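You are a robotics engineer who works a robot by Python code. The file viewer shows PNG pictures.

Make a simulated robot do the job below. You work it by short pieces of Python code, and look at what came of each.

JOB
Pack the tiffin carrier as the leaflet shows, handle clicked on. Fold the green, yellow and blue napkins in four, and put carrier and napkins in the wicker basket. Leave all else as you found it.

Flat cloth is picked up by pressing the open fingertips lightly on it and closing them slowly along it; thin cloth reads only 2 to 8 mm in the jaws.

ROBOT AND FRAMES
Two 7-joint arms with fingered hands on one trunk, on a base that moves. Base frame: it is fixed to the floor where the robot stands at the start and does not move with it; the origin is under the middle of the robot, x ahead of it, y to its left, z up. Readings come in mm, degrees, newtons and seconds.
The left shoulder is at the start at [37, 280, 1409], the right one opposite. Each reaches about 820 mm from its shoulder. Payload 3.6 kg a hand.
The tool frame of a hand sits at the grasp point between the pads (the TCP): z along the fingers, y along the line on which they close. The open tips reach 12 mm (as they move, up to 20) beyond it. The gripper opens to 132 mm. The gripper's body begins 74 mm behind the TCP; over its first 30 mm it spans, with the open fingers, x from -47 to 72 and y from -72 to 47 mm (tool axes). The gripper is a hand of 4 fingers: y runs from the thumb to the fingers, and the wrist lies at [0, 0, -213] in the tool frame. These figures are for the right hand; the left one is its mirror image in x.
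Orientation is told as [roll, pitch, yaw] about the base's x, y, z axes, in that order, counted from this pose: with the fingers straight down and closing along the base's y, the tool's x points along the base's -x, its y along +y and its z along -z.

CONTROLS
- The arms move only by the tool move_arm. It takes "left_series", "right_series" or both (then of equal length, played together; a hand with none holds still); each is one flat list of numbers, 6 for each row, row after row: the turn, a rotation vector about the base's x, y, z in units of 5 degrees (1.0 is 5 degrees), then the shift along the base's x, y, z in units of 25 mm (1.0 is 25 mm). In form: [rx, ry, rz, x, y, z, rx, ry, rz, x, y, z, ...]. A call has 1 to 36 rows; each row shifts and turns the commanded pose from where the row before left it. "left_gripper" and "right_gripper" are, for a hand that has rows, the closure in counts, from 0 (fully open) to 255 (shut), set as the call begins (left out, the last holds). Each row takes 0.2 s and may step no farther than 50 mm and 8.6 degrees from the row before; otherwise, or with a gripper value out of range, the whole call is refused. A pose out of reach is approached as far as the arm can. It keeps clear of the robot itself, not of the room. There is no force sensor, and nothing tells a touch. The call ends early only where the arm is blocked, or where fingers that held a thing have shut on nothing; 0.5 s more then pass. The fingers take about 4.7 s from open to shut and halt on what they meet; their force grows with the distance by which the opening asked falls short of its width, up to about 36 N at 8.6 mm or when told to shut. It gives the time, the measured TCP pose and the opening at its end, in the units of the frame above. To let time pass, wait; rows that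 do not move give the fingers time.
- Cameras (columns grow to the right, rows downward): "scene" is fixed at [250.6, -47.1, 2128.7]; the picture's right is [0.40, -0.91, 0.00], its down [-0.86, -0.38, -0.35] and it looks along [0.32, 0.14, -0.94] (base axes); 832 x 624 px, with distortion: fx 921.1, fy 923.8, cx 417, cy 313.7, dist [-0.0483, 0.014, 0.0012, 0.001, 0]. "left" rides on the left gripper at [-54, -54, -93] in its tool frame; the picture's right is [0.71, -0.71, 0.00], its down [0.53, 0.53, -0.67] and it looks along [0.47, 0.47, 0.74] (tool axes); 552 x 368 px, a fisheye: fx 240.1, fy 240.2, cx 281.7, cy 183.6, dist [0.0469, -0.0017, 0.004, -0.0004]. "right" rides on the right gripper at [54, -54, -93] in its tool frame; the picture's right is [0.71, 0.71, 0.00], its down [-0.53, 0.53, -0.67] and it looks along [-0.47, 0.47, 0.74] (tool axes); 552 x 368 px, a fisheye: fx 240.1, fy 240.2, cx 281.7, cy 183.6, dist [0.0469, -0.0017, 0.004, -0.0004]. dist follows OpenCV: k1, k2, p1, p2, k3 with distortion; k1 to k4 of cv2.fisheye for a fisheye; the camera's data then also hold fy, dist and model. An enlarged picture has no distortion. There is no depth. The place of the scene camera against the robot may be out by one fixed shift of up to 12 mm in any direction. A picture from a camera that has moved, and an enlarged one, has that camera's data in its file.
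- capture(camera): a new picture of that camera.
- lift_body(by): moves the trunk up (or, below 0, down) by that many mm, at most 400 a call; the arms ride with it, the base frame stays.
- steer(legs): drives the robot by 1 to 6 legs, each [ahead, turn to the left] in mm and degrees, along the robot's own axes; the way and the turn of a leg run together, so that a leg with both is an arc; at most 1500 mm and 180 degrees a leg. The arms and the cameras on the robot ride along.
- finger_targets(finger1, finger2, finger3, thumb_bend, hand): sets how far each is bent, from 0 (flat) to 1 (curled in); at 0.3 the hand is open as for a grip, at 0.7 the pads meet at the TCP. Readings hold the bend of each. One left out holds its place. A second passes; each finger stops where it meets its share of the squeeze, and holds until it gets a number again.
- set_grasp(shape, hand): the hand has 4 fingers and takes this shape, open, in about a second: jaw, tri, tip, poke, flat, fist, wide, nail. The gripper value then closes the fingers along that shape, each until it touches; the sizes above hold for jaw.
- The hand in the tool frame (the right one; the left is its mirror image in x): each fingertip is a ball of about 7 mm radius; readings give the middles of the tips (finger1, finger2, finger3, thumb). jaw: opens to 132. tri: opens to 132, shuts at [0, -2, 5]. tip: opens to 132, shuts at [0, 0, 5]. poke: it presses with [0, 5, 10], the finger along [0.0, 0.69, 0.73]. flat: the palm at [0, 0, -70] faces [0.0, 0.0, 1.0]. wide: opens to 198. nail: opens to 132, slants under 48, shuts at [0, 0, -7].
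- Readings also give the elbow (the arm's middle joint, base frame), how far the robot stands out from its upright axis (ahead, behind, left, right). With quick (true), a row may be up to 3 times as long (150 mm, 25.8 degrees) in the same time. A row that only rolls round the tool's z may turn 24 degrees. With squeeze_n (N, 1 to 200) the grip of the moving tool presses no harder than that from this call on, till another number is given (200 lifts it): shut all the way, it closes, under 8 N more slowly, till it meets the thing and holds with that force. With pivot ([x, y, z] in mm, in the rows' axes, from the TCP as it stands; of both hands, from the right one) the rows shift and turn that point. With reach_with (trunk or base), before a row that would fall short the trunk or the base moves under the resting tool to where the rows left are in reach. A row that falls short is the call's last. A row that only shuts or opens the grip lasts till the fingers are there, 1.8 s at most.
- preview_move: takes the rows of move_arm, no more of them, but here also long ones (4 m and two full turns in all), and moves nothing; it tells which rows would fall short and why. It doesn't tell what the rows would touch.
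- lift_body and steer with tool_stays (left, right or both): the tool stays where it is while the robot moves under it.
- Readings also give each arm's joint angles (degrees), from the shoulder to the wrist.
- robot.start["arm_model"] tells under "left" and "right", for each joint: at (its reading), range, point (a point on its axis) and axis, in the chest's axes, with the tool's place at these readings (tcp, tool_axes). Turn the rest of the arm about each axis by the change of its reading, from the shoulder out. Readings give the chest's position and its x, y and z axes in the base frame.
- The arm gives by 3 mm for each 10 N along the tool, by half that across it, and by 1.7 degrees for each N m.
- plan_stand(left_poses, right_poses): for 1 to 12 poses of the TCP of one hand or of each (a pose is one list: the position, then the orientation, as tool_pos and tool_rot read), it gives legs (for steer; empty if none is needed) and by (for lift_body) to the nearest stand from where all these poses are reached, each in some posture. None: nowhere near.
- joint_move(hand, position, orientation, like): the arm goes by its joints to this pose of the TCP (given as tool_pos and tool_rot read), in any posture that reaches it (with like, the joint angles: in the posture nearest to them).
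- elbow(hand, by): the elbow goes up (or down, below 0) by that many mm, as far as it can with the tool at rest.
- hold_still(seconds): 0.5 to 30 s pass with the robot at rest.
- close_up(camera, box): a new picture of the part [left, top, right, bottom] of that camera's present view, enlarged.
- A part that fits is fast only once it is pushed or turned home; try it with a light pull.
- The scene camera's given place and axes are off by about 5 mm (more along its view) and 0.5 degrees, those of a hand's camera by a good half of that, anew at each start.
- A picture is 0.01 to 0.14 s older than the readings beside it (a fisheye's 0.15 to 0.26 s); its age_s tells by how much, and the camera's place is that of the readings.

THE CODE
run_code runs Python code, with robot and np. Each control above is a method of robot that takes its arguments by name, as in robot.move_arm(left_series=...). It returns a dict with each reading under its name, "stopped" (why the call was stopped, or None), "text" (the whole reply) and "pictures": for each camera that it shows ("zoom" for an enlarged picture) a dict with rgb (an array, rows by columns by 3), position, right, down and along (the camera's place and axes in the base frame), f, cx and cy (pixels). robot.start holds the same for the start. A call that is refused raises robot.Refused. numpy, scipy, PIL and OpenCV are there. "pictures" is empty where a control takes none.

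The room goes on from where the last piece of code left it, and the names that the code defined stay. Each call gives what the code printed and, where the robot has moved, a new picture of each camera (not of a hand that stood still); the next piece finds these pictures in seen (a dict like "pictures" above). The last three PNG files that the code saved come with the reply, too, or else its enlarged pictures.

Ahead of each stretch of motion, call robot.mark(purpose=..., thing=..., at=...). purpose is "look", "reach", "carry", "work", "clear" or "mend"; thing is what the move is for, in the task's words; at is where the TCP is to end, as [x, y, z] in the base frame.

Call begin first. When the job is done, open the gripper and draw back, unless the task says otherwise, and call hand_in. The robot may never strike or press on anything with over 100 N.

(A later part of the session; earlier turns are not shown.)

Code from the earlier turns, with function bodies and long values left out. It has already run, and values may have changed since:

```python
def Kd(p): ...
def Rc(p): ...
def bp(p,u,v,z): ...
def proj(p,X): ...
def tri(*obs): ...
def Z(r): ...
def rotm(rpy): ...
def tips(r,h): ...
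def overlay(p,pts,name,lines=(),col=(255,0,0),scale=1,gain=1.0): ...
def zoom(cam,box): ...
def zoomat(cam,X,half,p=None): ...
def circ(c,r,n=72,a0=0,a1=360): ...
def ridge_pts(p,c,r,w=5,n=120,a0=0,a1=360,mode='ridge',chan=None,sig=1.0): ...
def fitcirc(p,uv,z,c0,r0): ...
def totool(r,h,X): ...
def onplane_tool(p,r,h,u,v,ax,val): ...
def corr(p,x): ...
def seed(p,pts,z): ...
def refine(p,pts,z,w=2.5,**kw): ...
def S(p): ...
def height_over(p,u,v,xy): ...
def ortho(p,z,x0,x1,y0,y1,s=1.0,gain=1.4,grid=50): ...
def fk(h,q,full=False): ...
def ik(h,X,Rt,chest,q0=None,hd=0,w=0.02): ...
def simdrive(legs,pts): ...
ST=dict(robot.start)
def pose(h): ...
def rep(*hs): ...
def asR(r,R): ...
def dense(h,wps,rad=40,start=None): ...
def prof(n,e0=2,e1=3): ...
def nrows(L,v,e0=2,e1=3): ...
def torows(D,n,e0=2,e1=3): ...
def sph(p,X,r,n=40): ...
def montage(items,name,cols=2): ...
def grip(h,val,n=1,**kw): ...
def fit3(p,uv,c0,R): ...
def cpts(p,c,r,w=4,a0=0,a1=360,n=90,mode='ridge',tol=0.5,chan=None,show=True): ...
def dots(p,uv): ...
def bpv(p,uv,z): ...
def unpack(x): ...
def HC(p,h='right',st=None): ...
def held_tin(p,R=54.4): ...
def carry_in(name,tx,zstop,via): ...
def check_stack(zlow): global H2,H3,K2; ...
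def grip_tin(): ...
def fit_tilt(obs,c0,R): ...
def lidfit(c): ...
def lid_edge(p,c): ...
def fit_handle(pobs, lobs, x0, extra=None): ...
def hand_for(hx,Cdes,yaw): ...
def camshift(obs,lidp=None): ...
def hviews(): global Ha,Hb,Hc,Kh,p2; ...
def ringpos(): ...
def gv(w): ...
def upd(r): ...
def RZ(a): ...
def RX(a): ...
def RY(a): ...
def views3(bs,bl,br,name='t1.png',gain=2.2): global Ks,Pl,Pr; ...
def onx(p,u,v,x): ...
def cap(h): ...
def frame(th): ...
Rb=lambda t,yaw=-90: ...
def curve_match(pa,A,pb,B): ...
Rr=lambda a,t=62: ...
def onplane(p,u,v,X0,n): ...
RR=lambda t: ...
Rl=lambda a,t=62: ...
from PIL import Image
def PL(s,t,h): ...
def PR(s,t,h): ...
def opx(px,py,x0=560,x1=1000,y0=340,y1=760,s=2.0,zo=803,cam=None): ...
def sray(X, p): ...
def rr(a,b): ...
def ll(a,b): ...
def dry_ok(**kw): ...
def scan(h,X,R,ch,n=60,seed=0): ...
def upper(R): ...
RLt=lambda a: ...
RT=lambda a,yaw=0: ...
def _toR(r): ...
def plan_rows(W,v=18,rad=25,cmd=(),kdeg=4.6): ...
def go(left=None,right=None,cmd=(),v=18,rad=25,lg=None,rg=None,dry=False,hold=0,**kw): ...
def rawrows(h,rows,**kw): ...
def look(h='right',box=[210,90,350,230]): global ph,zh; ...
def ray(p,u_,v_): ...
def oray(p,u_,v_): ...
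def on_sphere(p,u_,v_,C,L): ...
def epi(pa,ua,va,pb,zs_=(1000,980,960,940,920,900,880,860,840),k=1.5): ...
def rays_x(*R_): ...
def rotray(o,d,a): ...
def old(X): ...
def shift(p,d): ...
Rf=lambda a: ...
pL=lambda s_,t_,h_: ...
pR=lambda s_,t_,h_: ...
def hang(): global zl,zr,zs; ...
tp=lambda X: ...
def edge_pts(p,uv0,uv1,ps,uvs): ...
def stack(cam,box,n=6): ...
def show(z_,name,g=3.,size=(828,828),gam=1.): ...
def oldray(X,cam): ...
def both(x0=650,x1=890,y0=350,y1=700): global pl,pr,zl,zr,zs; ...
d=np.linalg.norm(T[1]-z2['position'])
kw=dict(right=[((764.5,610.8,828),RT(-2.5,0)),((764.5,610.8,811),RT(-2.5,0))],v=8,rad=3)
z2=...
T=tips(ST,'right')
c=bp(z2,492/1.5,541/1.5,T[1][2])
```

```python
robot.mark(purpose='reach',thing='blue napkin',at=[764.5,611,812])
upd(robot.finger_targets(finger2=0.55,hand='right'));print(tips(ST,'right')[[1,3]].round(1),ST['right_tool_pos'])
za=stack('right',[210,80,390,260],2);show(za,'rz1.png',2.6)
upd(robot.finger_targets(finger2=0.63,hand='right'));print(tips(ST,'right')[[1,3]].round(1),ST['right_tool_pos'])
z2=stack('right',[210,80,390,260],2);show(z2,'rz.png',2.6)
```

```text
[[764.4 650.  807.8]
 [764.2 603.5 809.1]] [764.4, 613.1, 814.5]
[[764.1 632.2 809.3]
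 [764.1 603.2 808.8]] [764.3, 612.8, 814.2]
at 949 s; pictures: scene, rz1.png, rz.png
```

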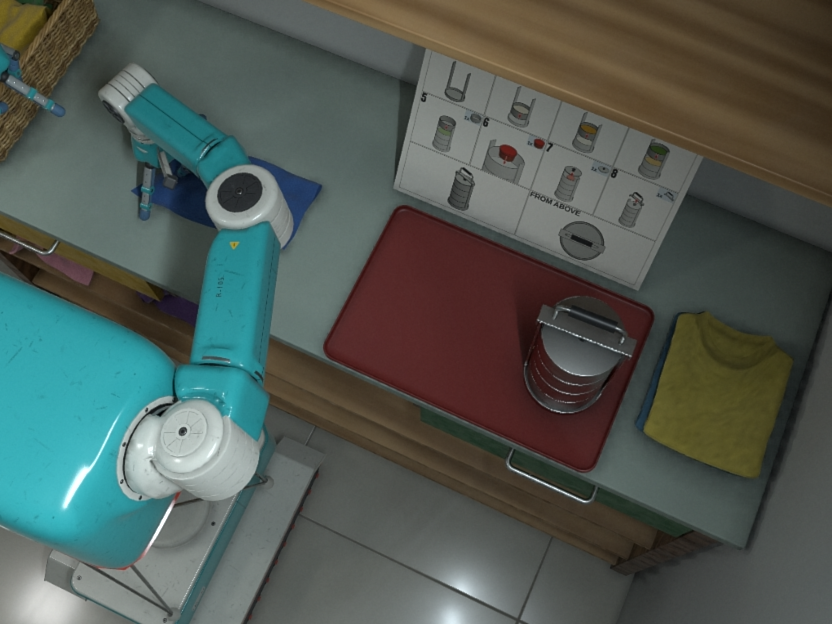

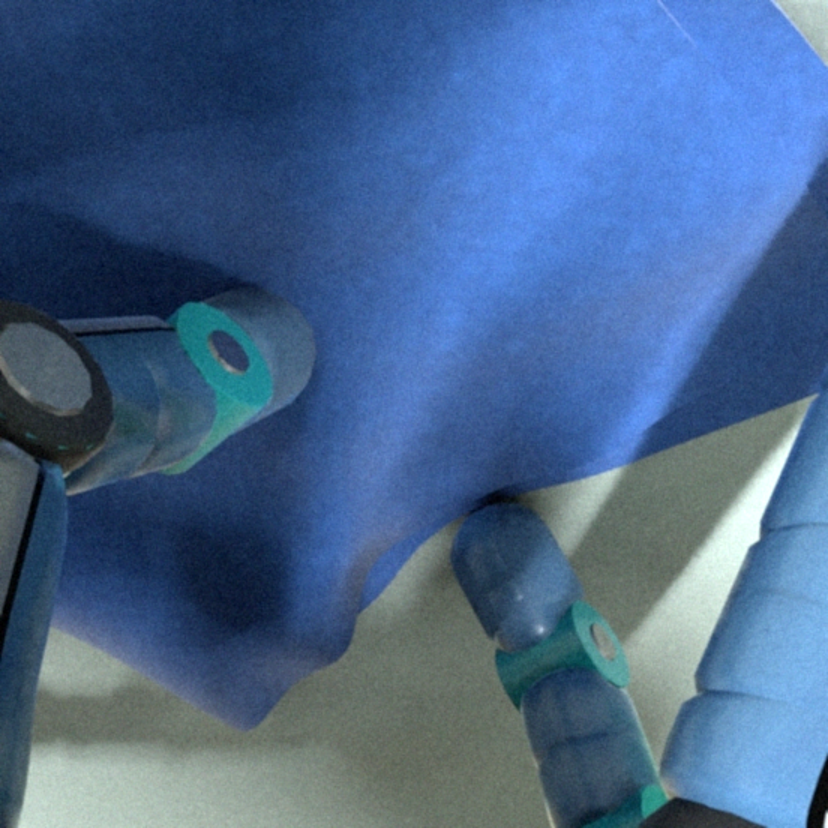

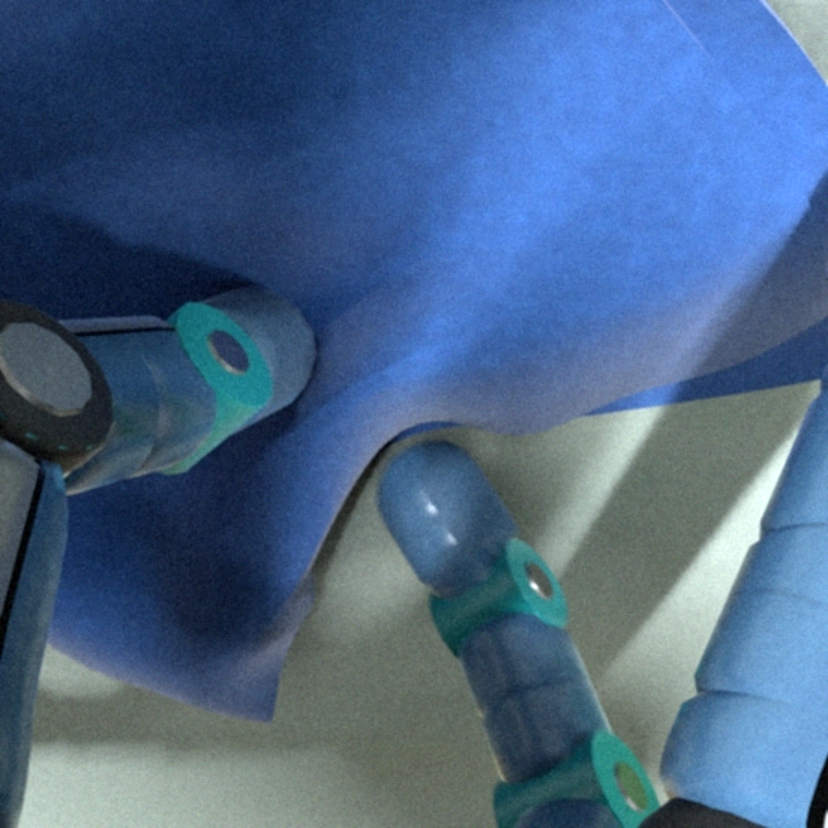

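```python
go(right=[((764.5,610.8,811),RT(-5,0))],cmd=('right',),v=8)
print(tips(ST,'right')[[1,3]].round(1),ST['right_tool_pos'])
upd(robot.finger_targets(finger2=0.695,hand='right'));print(tips(ST,'right')[[1,3]].round(1),ST['right_tool_pos'])
z2=stack('right',[210,80,390,260],2);show(z2,'rz.png',2.6)
```

```text
[[764.5 630.8 807.4]
 [764.1 603.5 809. ]] [764.3, 613.3, 814.0]
[[764.7 621.6 807.9]
 [764.3 604.  809.3]] [764.5, 613.1, 813.7]
at 950 s; pictures: scene, rz.png
```

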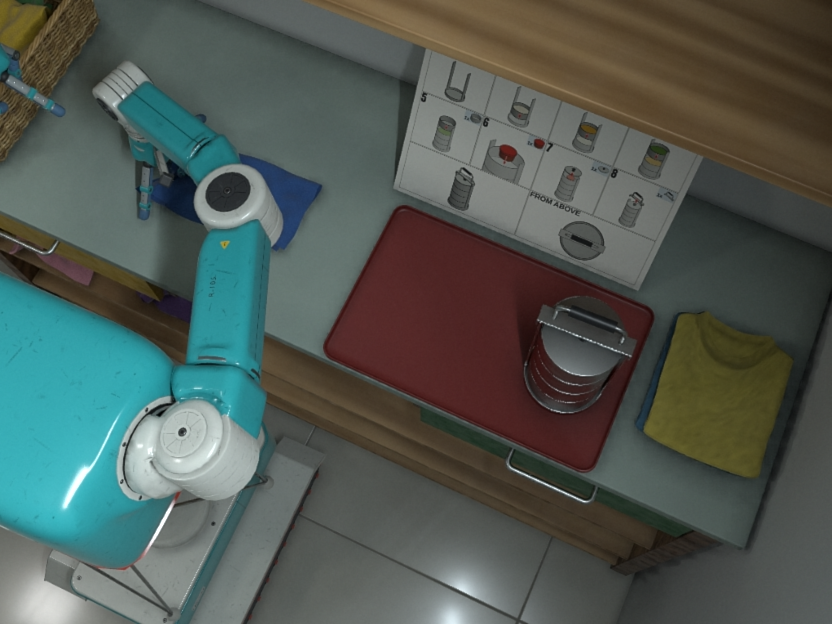

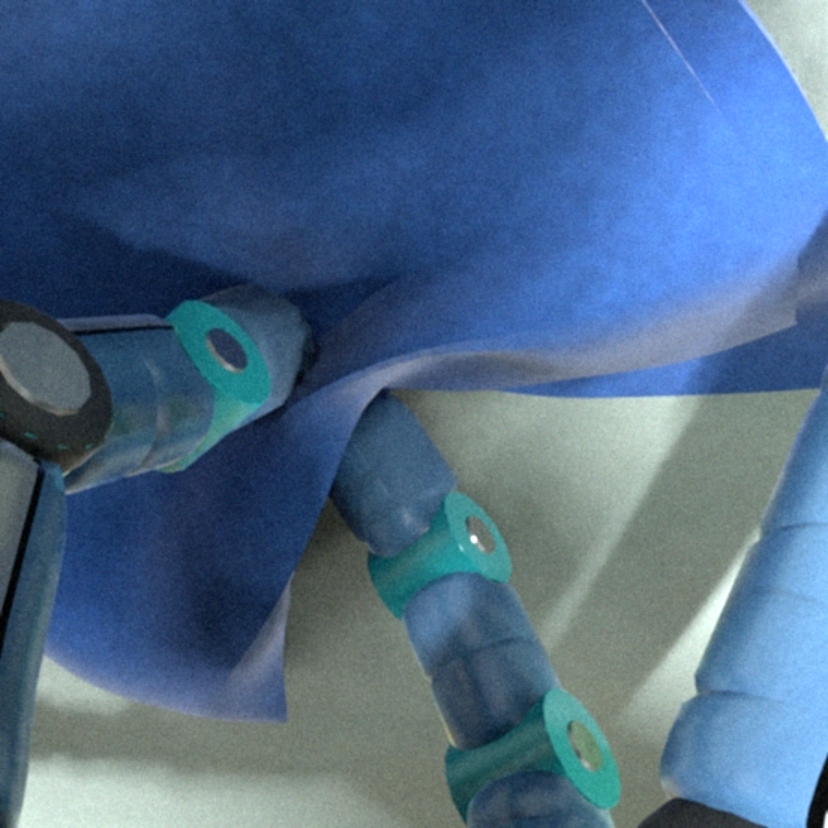

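```python
upd(robot.finger_targets(finger2=0.735,thumb_bend=0.735,hand='right'));T=tips(ST,'right');print(T[[1,3]].round(1),np.linalg.norm(T[1]-T[3])-14)
kw=dict(right=[((765,607,826),RT(-3,0)),((766,592,856),RT(3,0))],cmd=('right',),v=10,rad=10)
if dry_ok(**kw):
    robot.mark(purpose='work',thing='blue napkin',at=[766,592,856])
    go(**kw);rep('right');T=tips(ST,'right');print(T[[1,3]].round(1),np.linalg.norm(T[1]-T[3])-14)
    z2=stack('right',[160,20,430,290],2);show(z2,'rz.png',2.6)
    pl=cap('left');zl=stack('left',[320,80,480,240],3);show(zl,'lz.png',2.8)
    zs=zoom('scene',[100,90,360,290]);show(zs,'sz.png',1.8)
```

```text
[[764.1 620.1 808.1]
 [764.6 604.7 809.7]] 1.5109638643121688
every row is in reach
right fingertips at the last pose, as now bent (base frame): [[671.0, 592.0, 865.0], [766.0, 601.0, 852.0], [861.0, 592.0, 865.0], [766.0, 586.0, 851.0]] 7

right [766.4, 591.9, 856.3] [2.7, 0.1, 0.0] w 81.6 fingers q [92.3, 12.6, -79.0, 69.6, 91.0, -81.0, -15.3] elb [663.1, 313.1, 1103.0]
t 953.1 base [304.6, 533.3, -0.1] chest [314.8, 533.0, 1097.3]
[[766.3 598.3 853.3]
 [766.4 584.7 851.8]] -0.27010560856353294
at 953 s; pictures: scene, right, rz.png, lz.png, sz.png
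```

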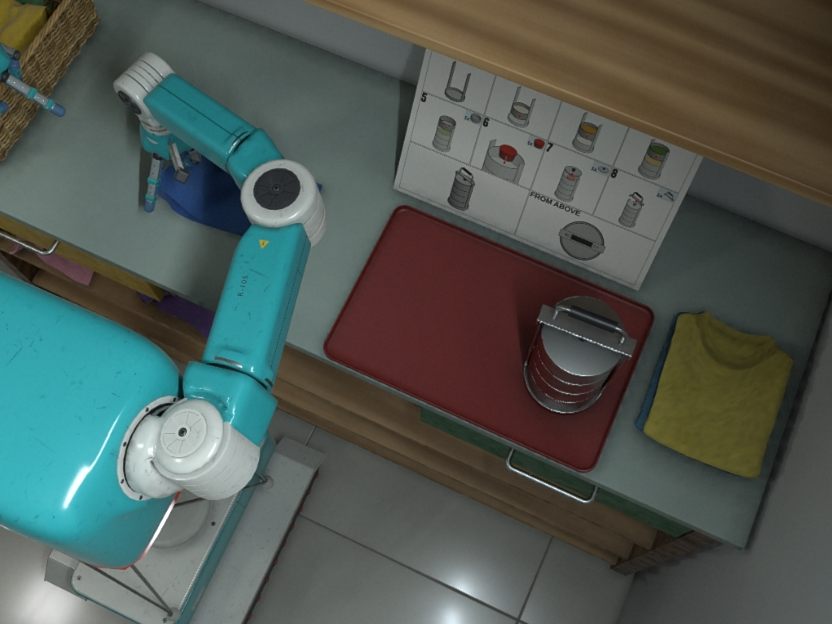

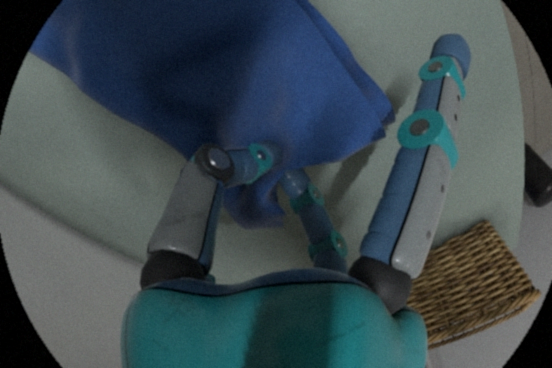

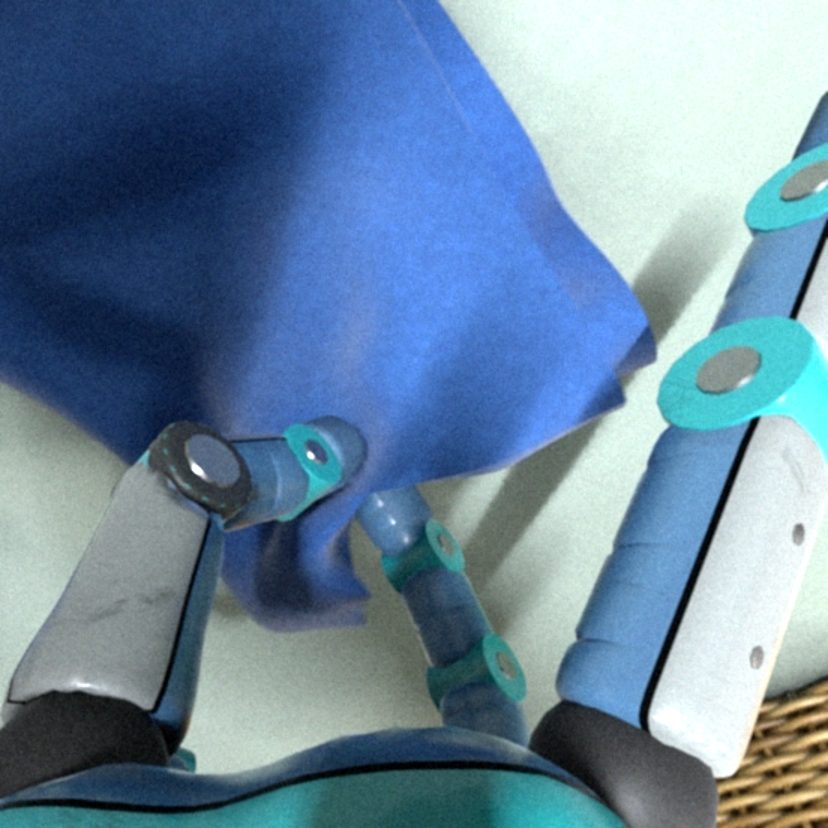

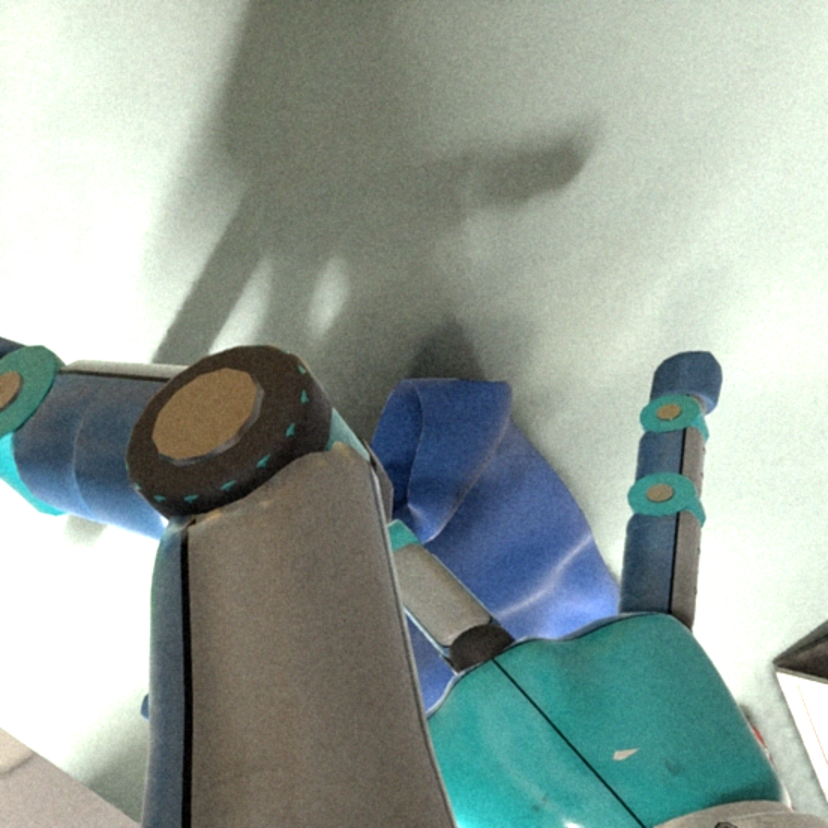

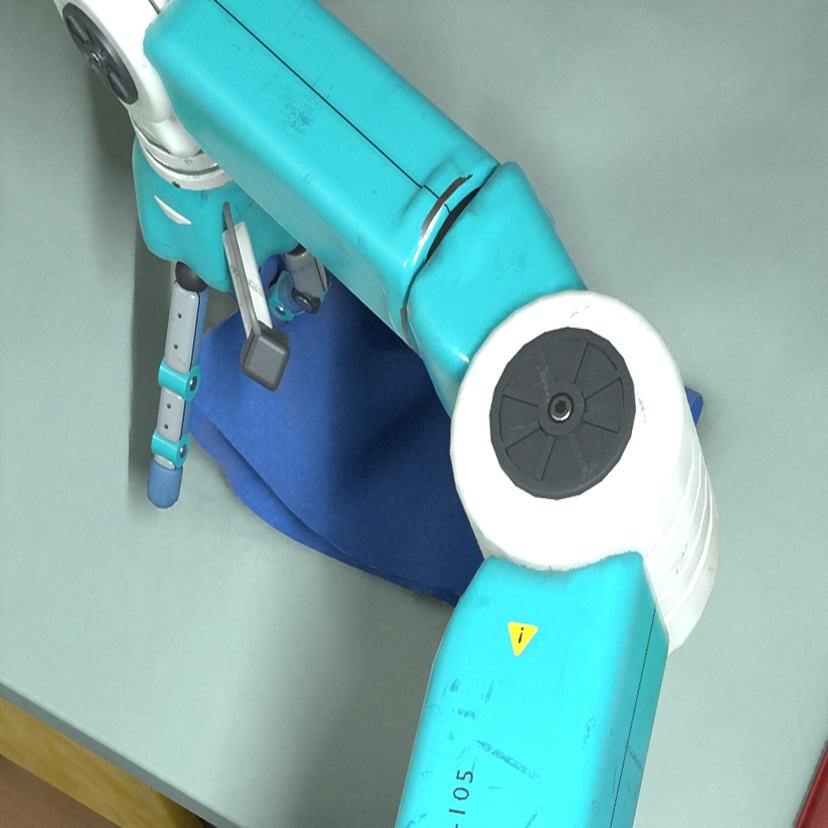

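```python
kw=dict(right=[((768,560,882),RT(12,1)),((771,521,890),RT(23,3)),((773,484,876),RT(34,4)),((774,462,856),RT(40,5))],v=12,rad=25)
if dry_ok(**kw):
    robot.mark(purpose='work',thing='blue napkin',at=[774,462,856])
    go(**kw);rep('right');T=tips(ST,'right');print(T[[1,3]].round(1),np.linalg.norm(T[1]-T[3])-14)
    z2=stack('right',[120,0,440,320],2);show(z2,'rz.png',2.6)
    pl=cap('left');zl=stack('left',[360,120,500,260],3);show(zl,'lz.png',2.8)
    zs=zoom('scene',[130,100,370,280]);show(zs,'sz.png',1.8)
```

```text
every row is in reach
right fingertips at the last pose, as now bent (base frame): [[679.0, 448.0, 862.0], [773.0, 471.0, 857.0], [869.0, 465.0, 863.0], [774.0, 461.0, 848.0]] 17

right [774.1, 462.7, 855.7] [40.3, -0.2, 4.9] w 81.6 fingers q [64.3, 47.0, -61.8, 95.5, 102.0, -58.2, -44.2] elb [609.9, 93.8, 1029.0]
t 957.2 base [304.6, 533.3, -0.1] chest [314.7, 533.1, 1097.7]
[[773.2 470.2 856.4]
 [774.4 459.8 847.7]] -0.39632402620527785
at 958 s; pictures: scene, right, rz.png, lz.png, sz.png
```

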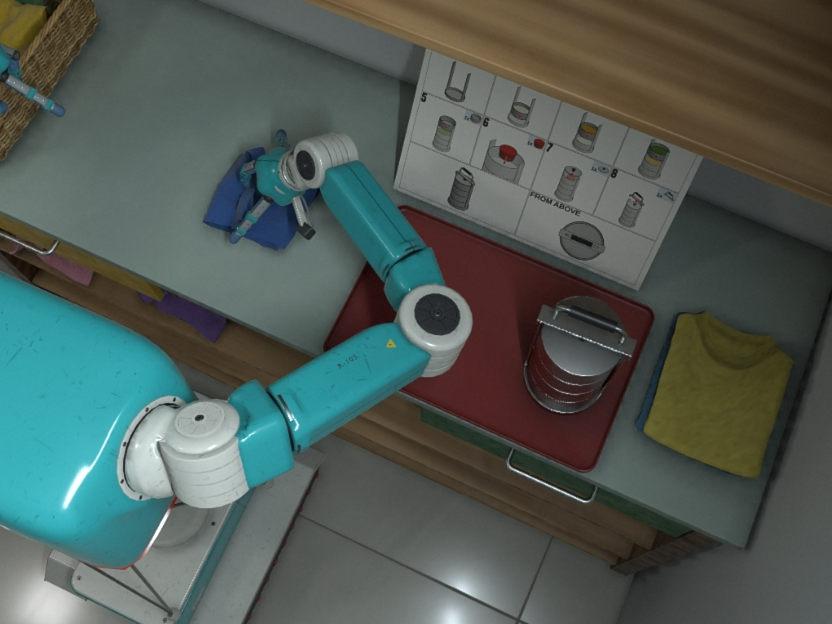

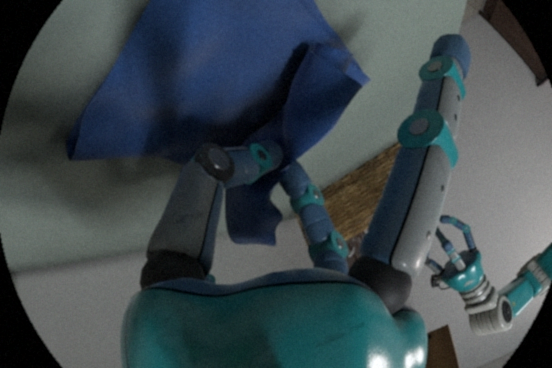

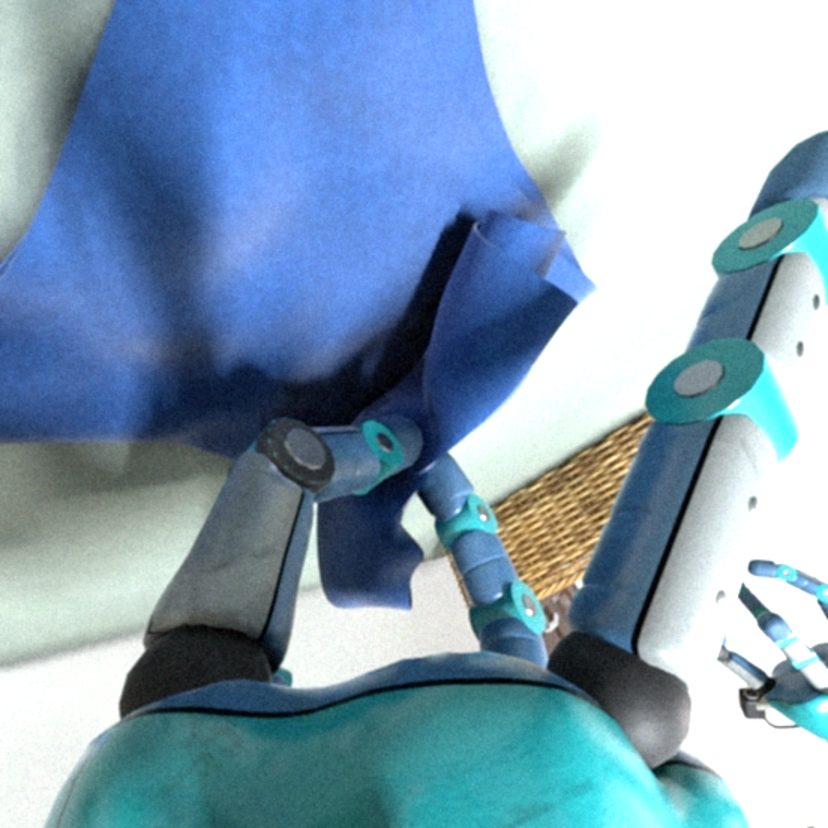

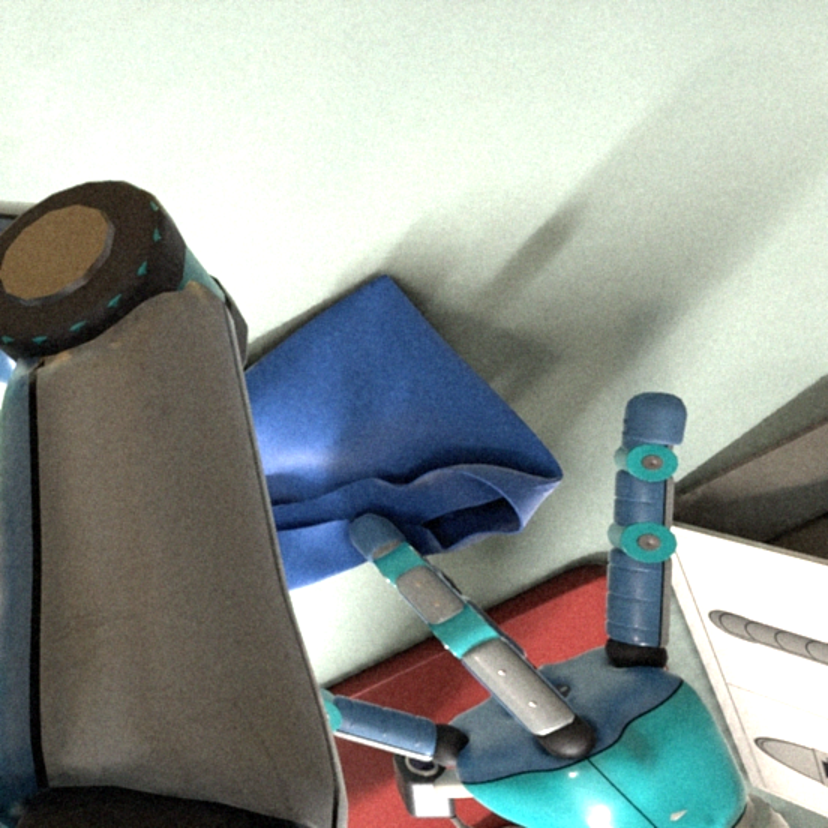

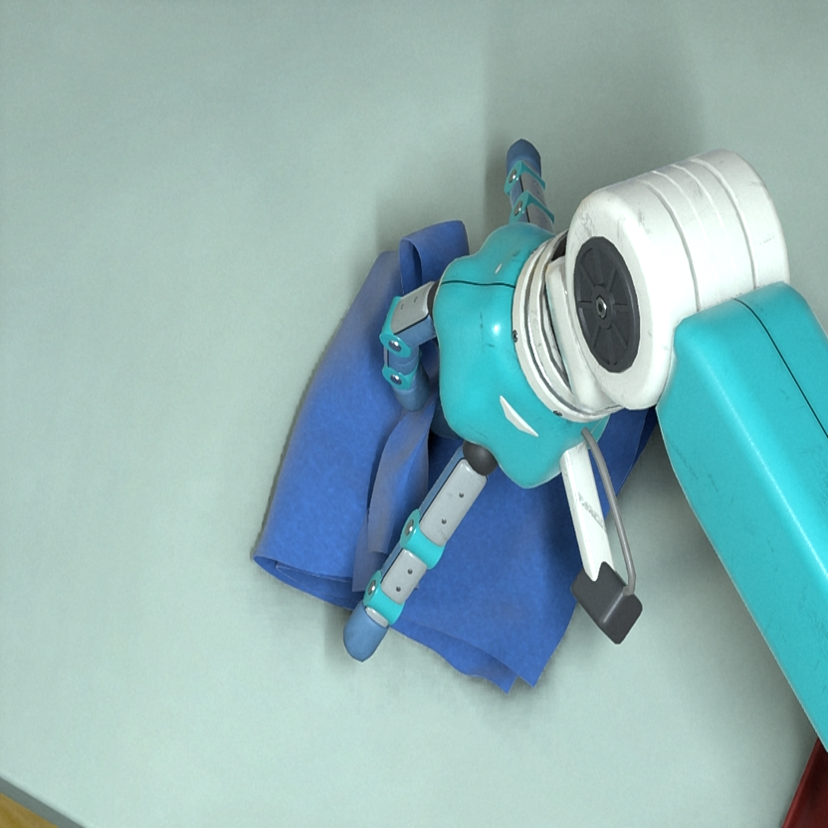

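```python
a=ortho(shift(zs,[2,3,0]),806,660,900,340,580,3.0,gain=1.8,grid=20);b=ortho(cap('right'),804,660,900,340,580,3.0,gain=2.2,grid=20)
Image.fromarray(np.hstack([np.array(a),np.array(b)])).save('o.png')
```

```text
at 958 s; pictures: o.png
```

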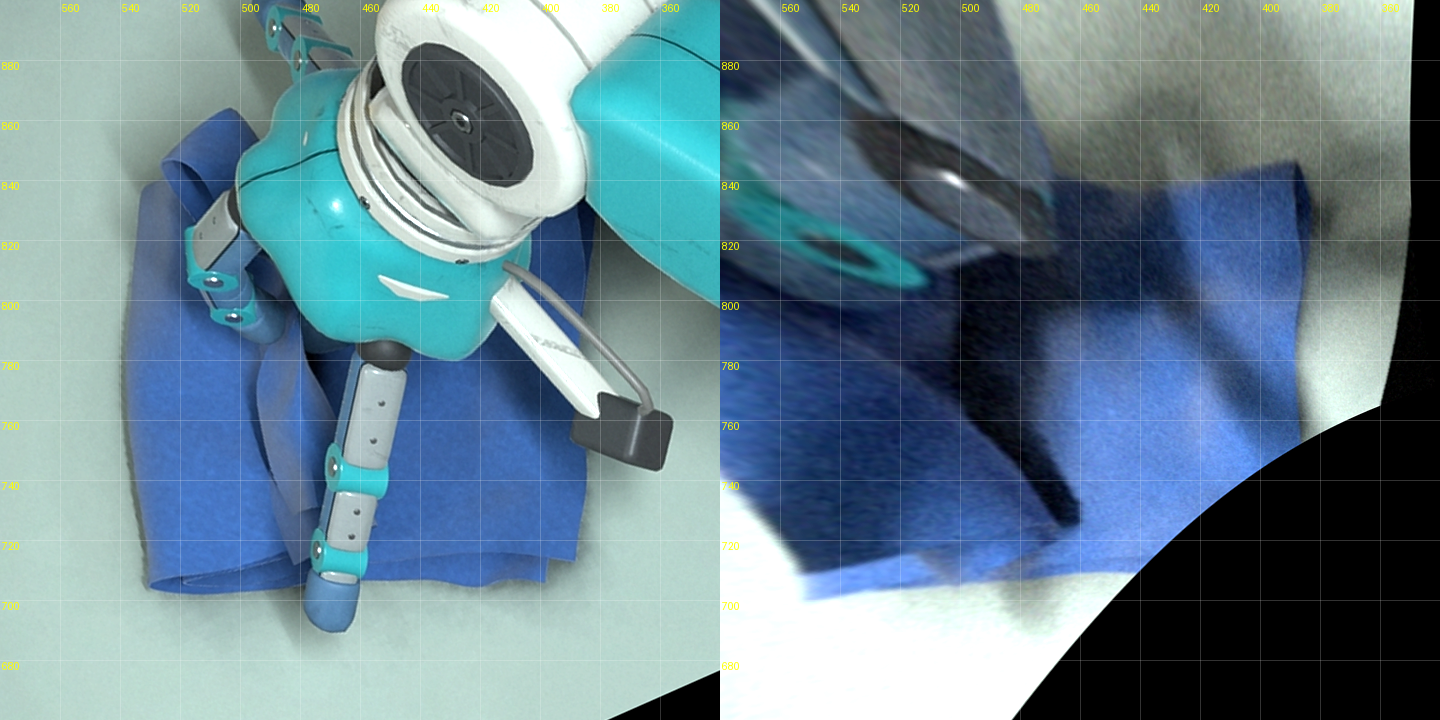

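```python
kw=dict(right=[((775,448,840),RT(42,5)),((775,439,830),RT(43,5))],v=8,rad=10)
if dry_ok(**kw):
    robot.mark(purpose='work',thing='blue napkin',at=[775,439,830])
    go(**kw);rep('right');T=tips(ST,'right');print(T[[1,3]].round(1),np.linalg.norm(T[1]-T[3])-14)
    z2=stack('right',[120,0,440,320],2);show(z2,'rz.png',2.2)
    pl=cap('left');zl=stack('left',[360,120,500,260],3);show(zl,'lz.png',2.8)
    zs=zoom('scene',[160,110,360,270]);ortho(shift(zs,[2,3,0]),808,660,900,340,580,3.5,gain=1.8,grid=20).save('o.png')
```

```text
every row is in reach
right fingertips at the last pose, as now bent (base frame): [[680.0, 424.0, 837.0], [774.0, 447.0, 831.0], [870.0, 441.0, 837.0], [775.0, 437.0, 822.0]] 7

right [774.8, 438.8, 830.5] [42.9, 0.3, 4.9] w 81.6 fingers q [58.9, 48.6, -60.0, 93.7, 104.7, -57.2, -51.8] elb [594.1, 79.9, 1009.9]
t 959.6 base [304.6, 533.3, -0.1] chest [314.7, 533.0, 1097.7]
[[773.9 446.2 831.6]
 [775.  436.2 822.4]] -0.3963240262052725
at 960 s; pictures: scene, right, rz.png, lz.png, o.png
```

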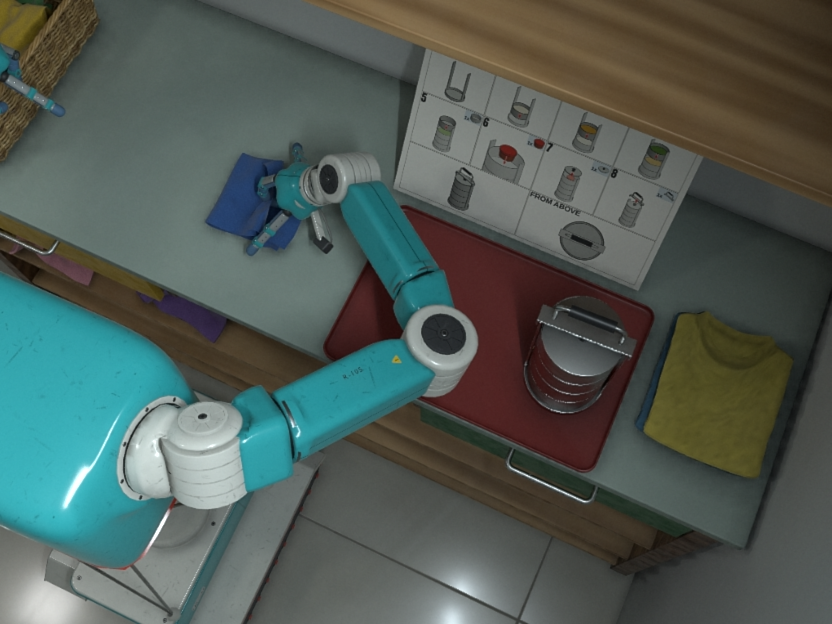

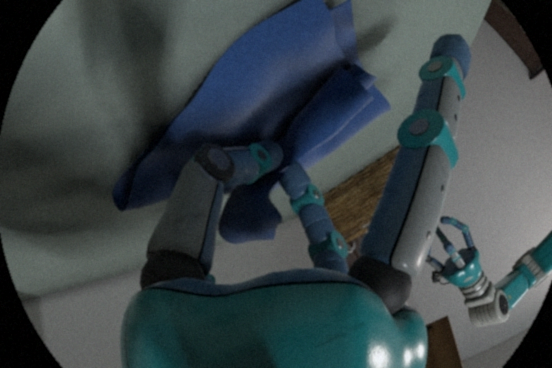

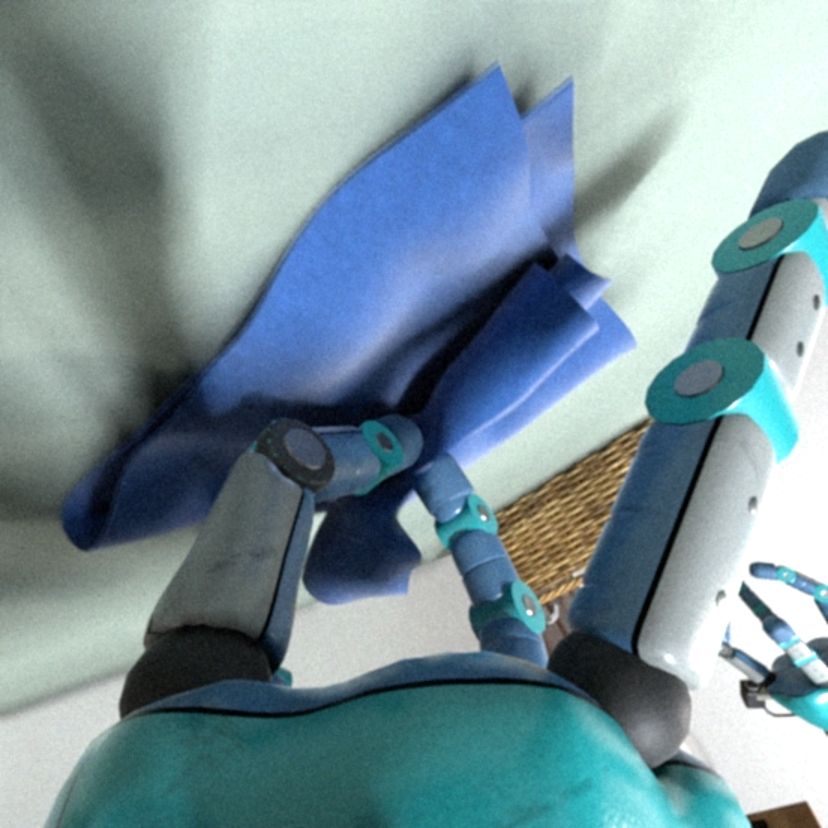

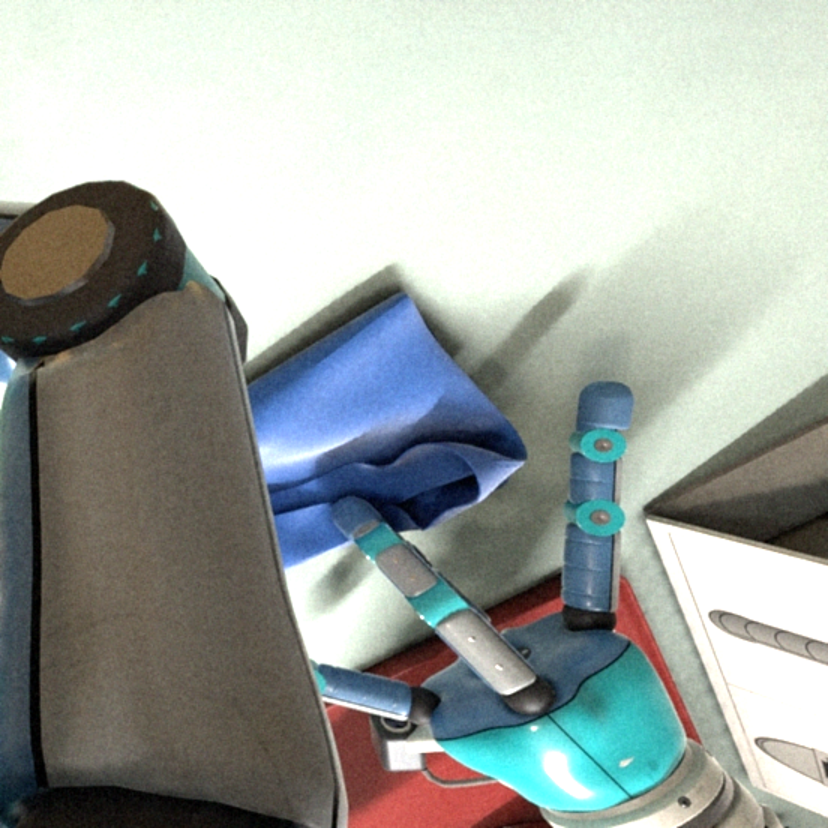

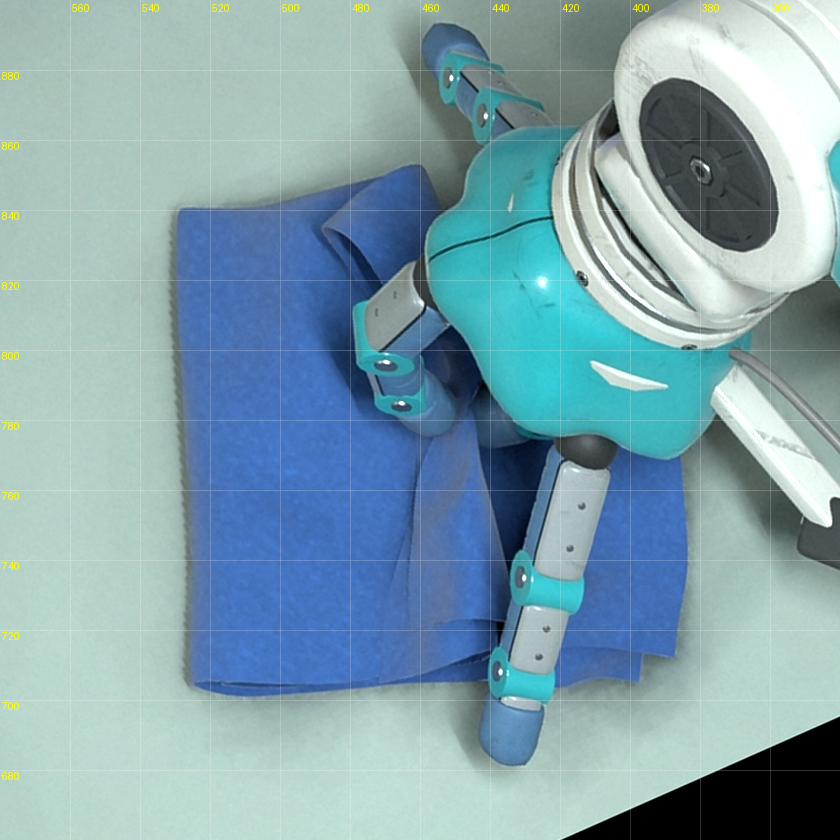

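```python
kw=dict(right=[((777,420,829),RT(37,5)),((778,402,827),RT(30,5))],v=7,rad=10)
if dry_ok(**kw):
    robot.mark(purpose='work',thing='blue napkin',at=[778,402,827])
    upd(robot.finger_targets(finger2=0.65,thumb_bend=0.655,hand='right'));T=tips(ST,'right');print(T[[1,3]].round(1),np.linalg.norm(T[1]-T[3])-14)
    zs=zoom('scene',[160,110,360,270]);a=ortho(shift(zs,[2,3,0]),808,660,900,340,580,3,gain=1.8,grid=20)
    go(**kw);rep('right');T=tips(ST,'right');print(T[[1,3]].round(1),np.linalg.norm(T[1]-T[3])-14)
    z2=stack('right',[120,0,440,320],2);show(z2,'rz.png',2.2)
    pl=cap('left');zl=stack('left',[360,120,500,260],3);show(zl,'lz.png',2.8)
    zs=zoom('scene',[160,110,360,270]);b=ortho(shift(zs,[2,3,0]),808,660,900,340,580,3,gain=1.8,grid=20)
    Image.fromarray(np.hstack([np.array(a),np.array(b)])).save('o.png')
```

```text
every row is in reach
right fingertips at the last pose, as now bent (base frame): [[683.0, 389.0, 834.0], [777.0, 411.0, 826.0], [873.0, 406.0, 835.0], [778.0, 398.0, 819.0]] 11

[[774.1 453.8 836.7]
 [775.7 431.6 816.2]] 16.30132010325621
right [777.9, 402.4, 826.8] [30.1, 0.0, 5.2] w 82.6 fingers q [65.2, 51.7, -65.6, 95.6, 98.9, -62.8, -45.5] elb [601.9, 74.9, 1043.1]
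t 963.2 base [304.6, 533.3, -0.1] chest [314.8, 533.1, 1097.4]
[[776.9 418.5 829.3]
 [779.1 392.3 814.3]] 16.301320103256227
at 963 s; pictures: scene, right, rz.png, lz.png, o.png
```

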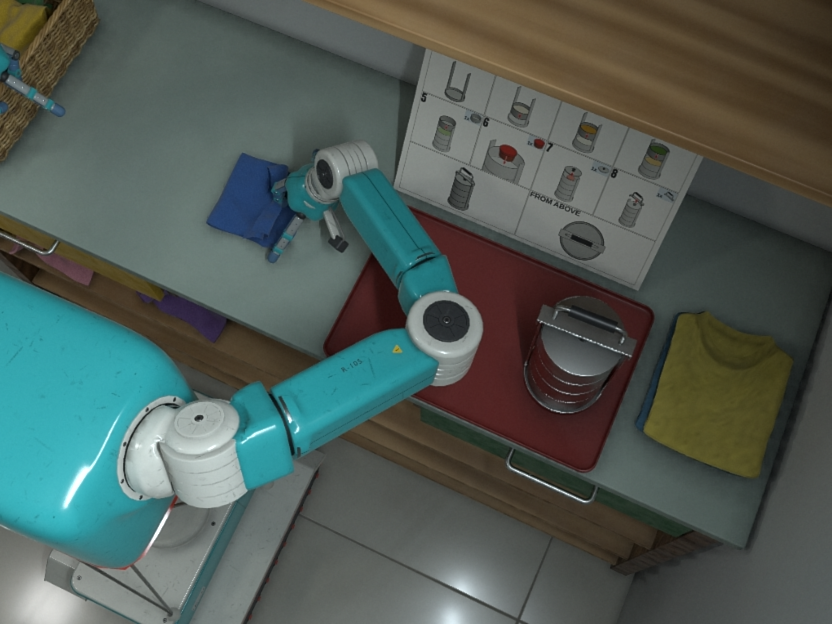

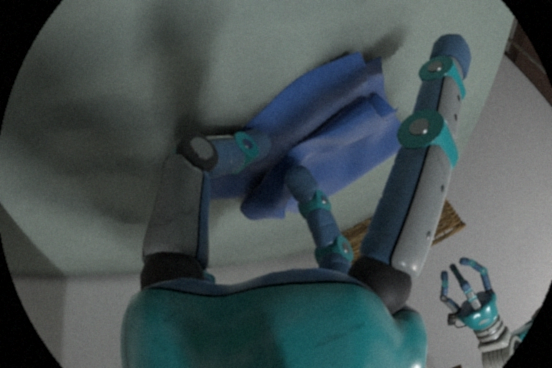

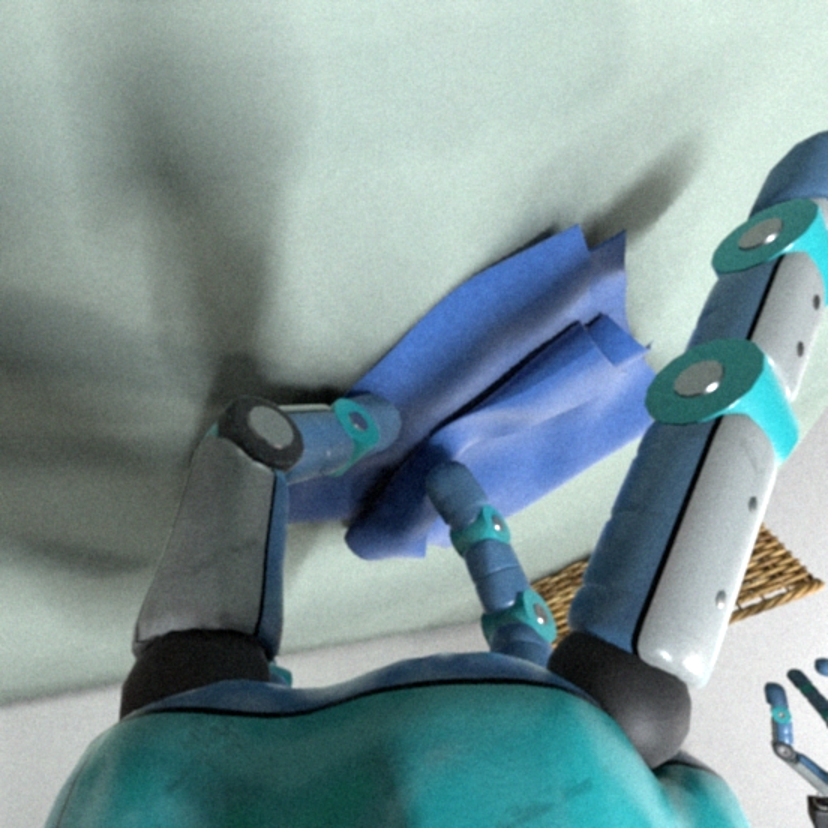

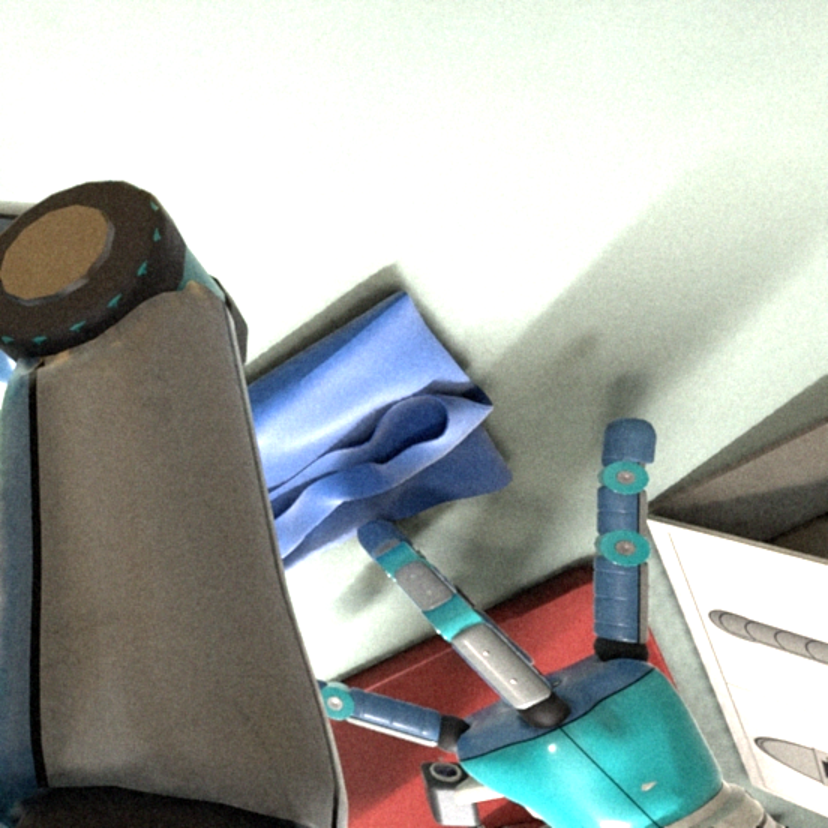

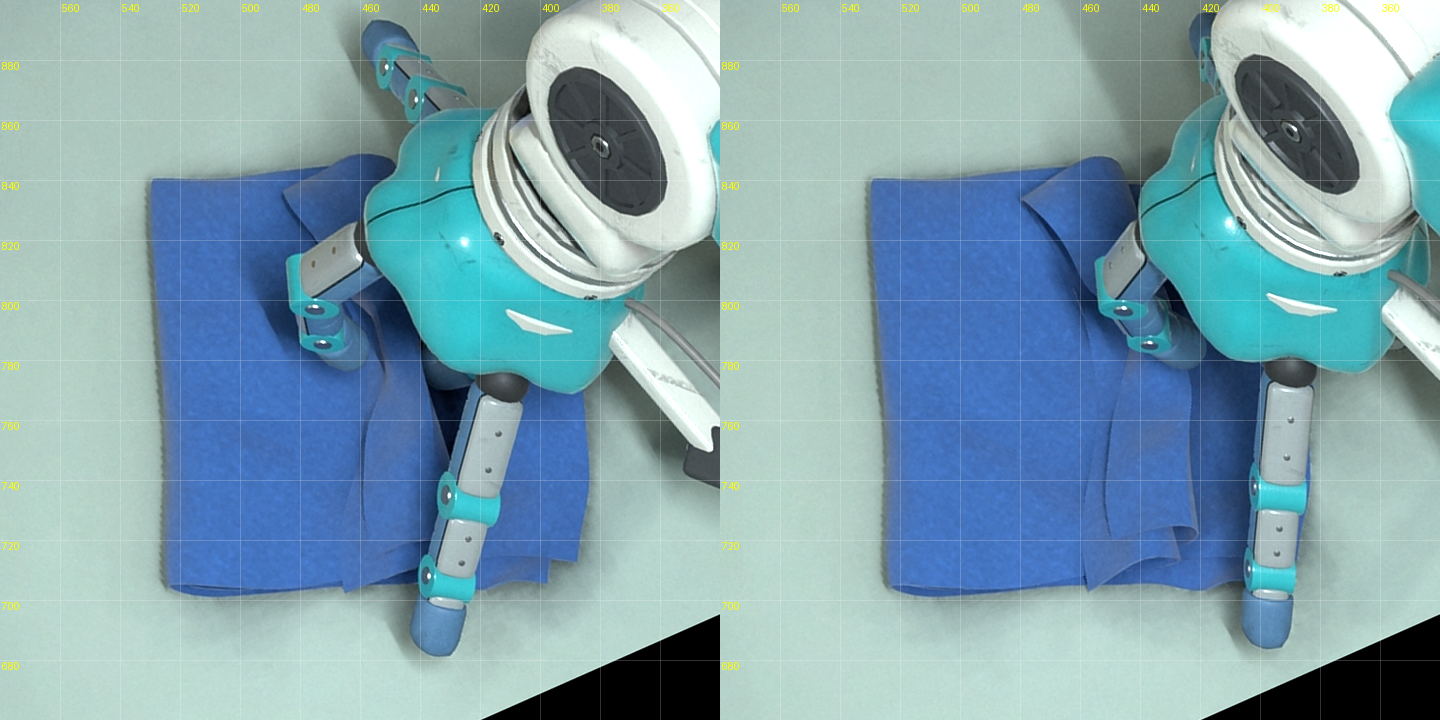

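```python
kw=dict(right=[((778,404,850),RT(24,5)),((777,445,866),RT(10,5)),((776,486,848),RT(0,5))],v=16,rad=25)
if dry_ok(**kw):
    robot.mark(purpose='mend',thing='blue napkin',at=[776,486,848])
    go(**kw)
    upd(robot.finger_targets(finger1=0.49,finger3=0.49,finger2=0.71,thumb_bend=0.15,hand='right'))
    rep('right');T=tips(ST,'right');print(T.round(1))
    pr=cap('right');z2=stack('right',[100,0,420,320],2);show(z2,'rz.png',2.2)
    pl=cap('left');zl=stack('left',[360,120,500,260],3);show(zl,'lz.png',2.8)
    zs=zoom('scene',[160,110,360,270]);a=ortho(shift(zs,[2,3,0]),815,660,900,340,580,3,gain=1.8,grid=20);b=ortho(pr,815,660,900,340,580,3,gain=2.2,grid=20)
    Image.fromarray(np.hstack([np.array(a),np.array(b)])).save('o.png')
```

```text
every row is in reach
right fingertips at the last pose, as now bent (base frame): [[681.0, 477.0, 856.0], [774.0, 501.0, 842.0], [870.0, 494.0, 857.0], [777.0, 471.0, 843.0]] 11

right [775.7, 485.7, 847.7] [0.0, 0.0, 5.0] w 91.9 fingers q [86.4, 28.6, -78.5, 85.1, 87.7, -83.2, -21.5] elb [664.9, 219.9, 1098.1]
t 967.1 base [304.6, 533.3, -0.1] chest [314.7, 533.0, 1098.9]
[[703.4 479.7 841.6]
 [775.4 490.6 844.3]
 [848.  492.2 841.5]
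 [782.2 408.1 846.1]]
at 967 s; pictures: scene, right, rz.png, lz.png, o.png
```

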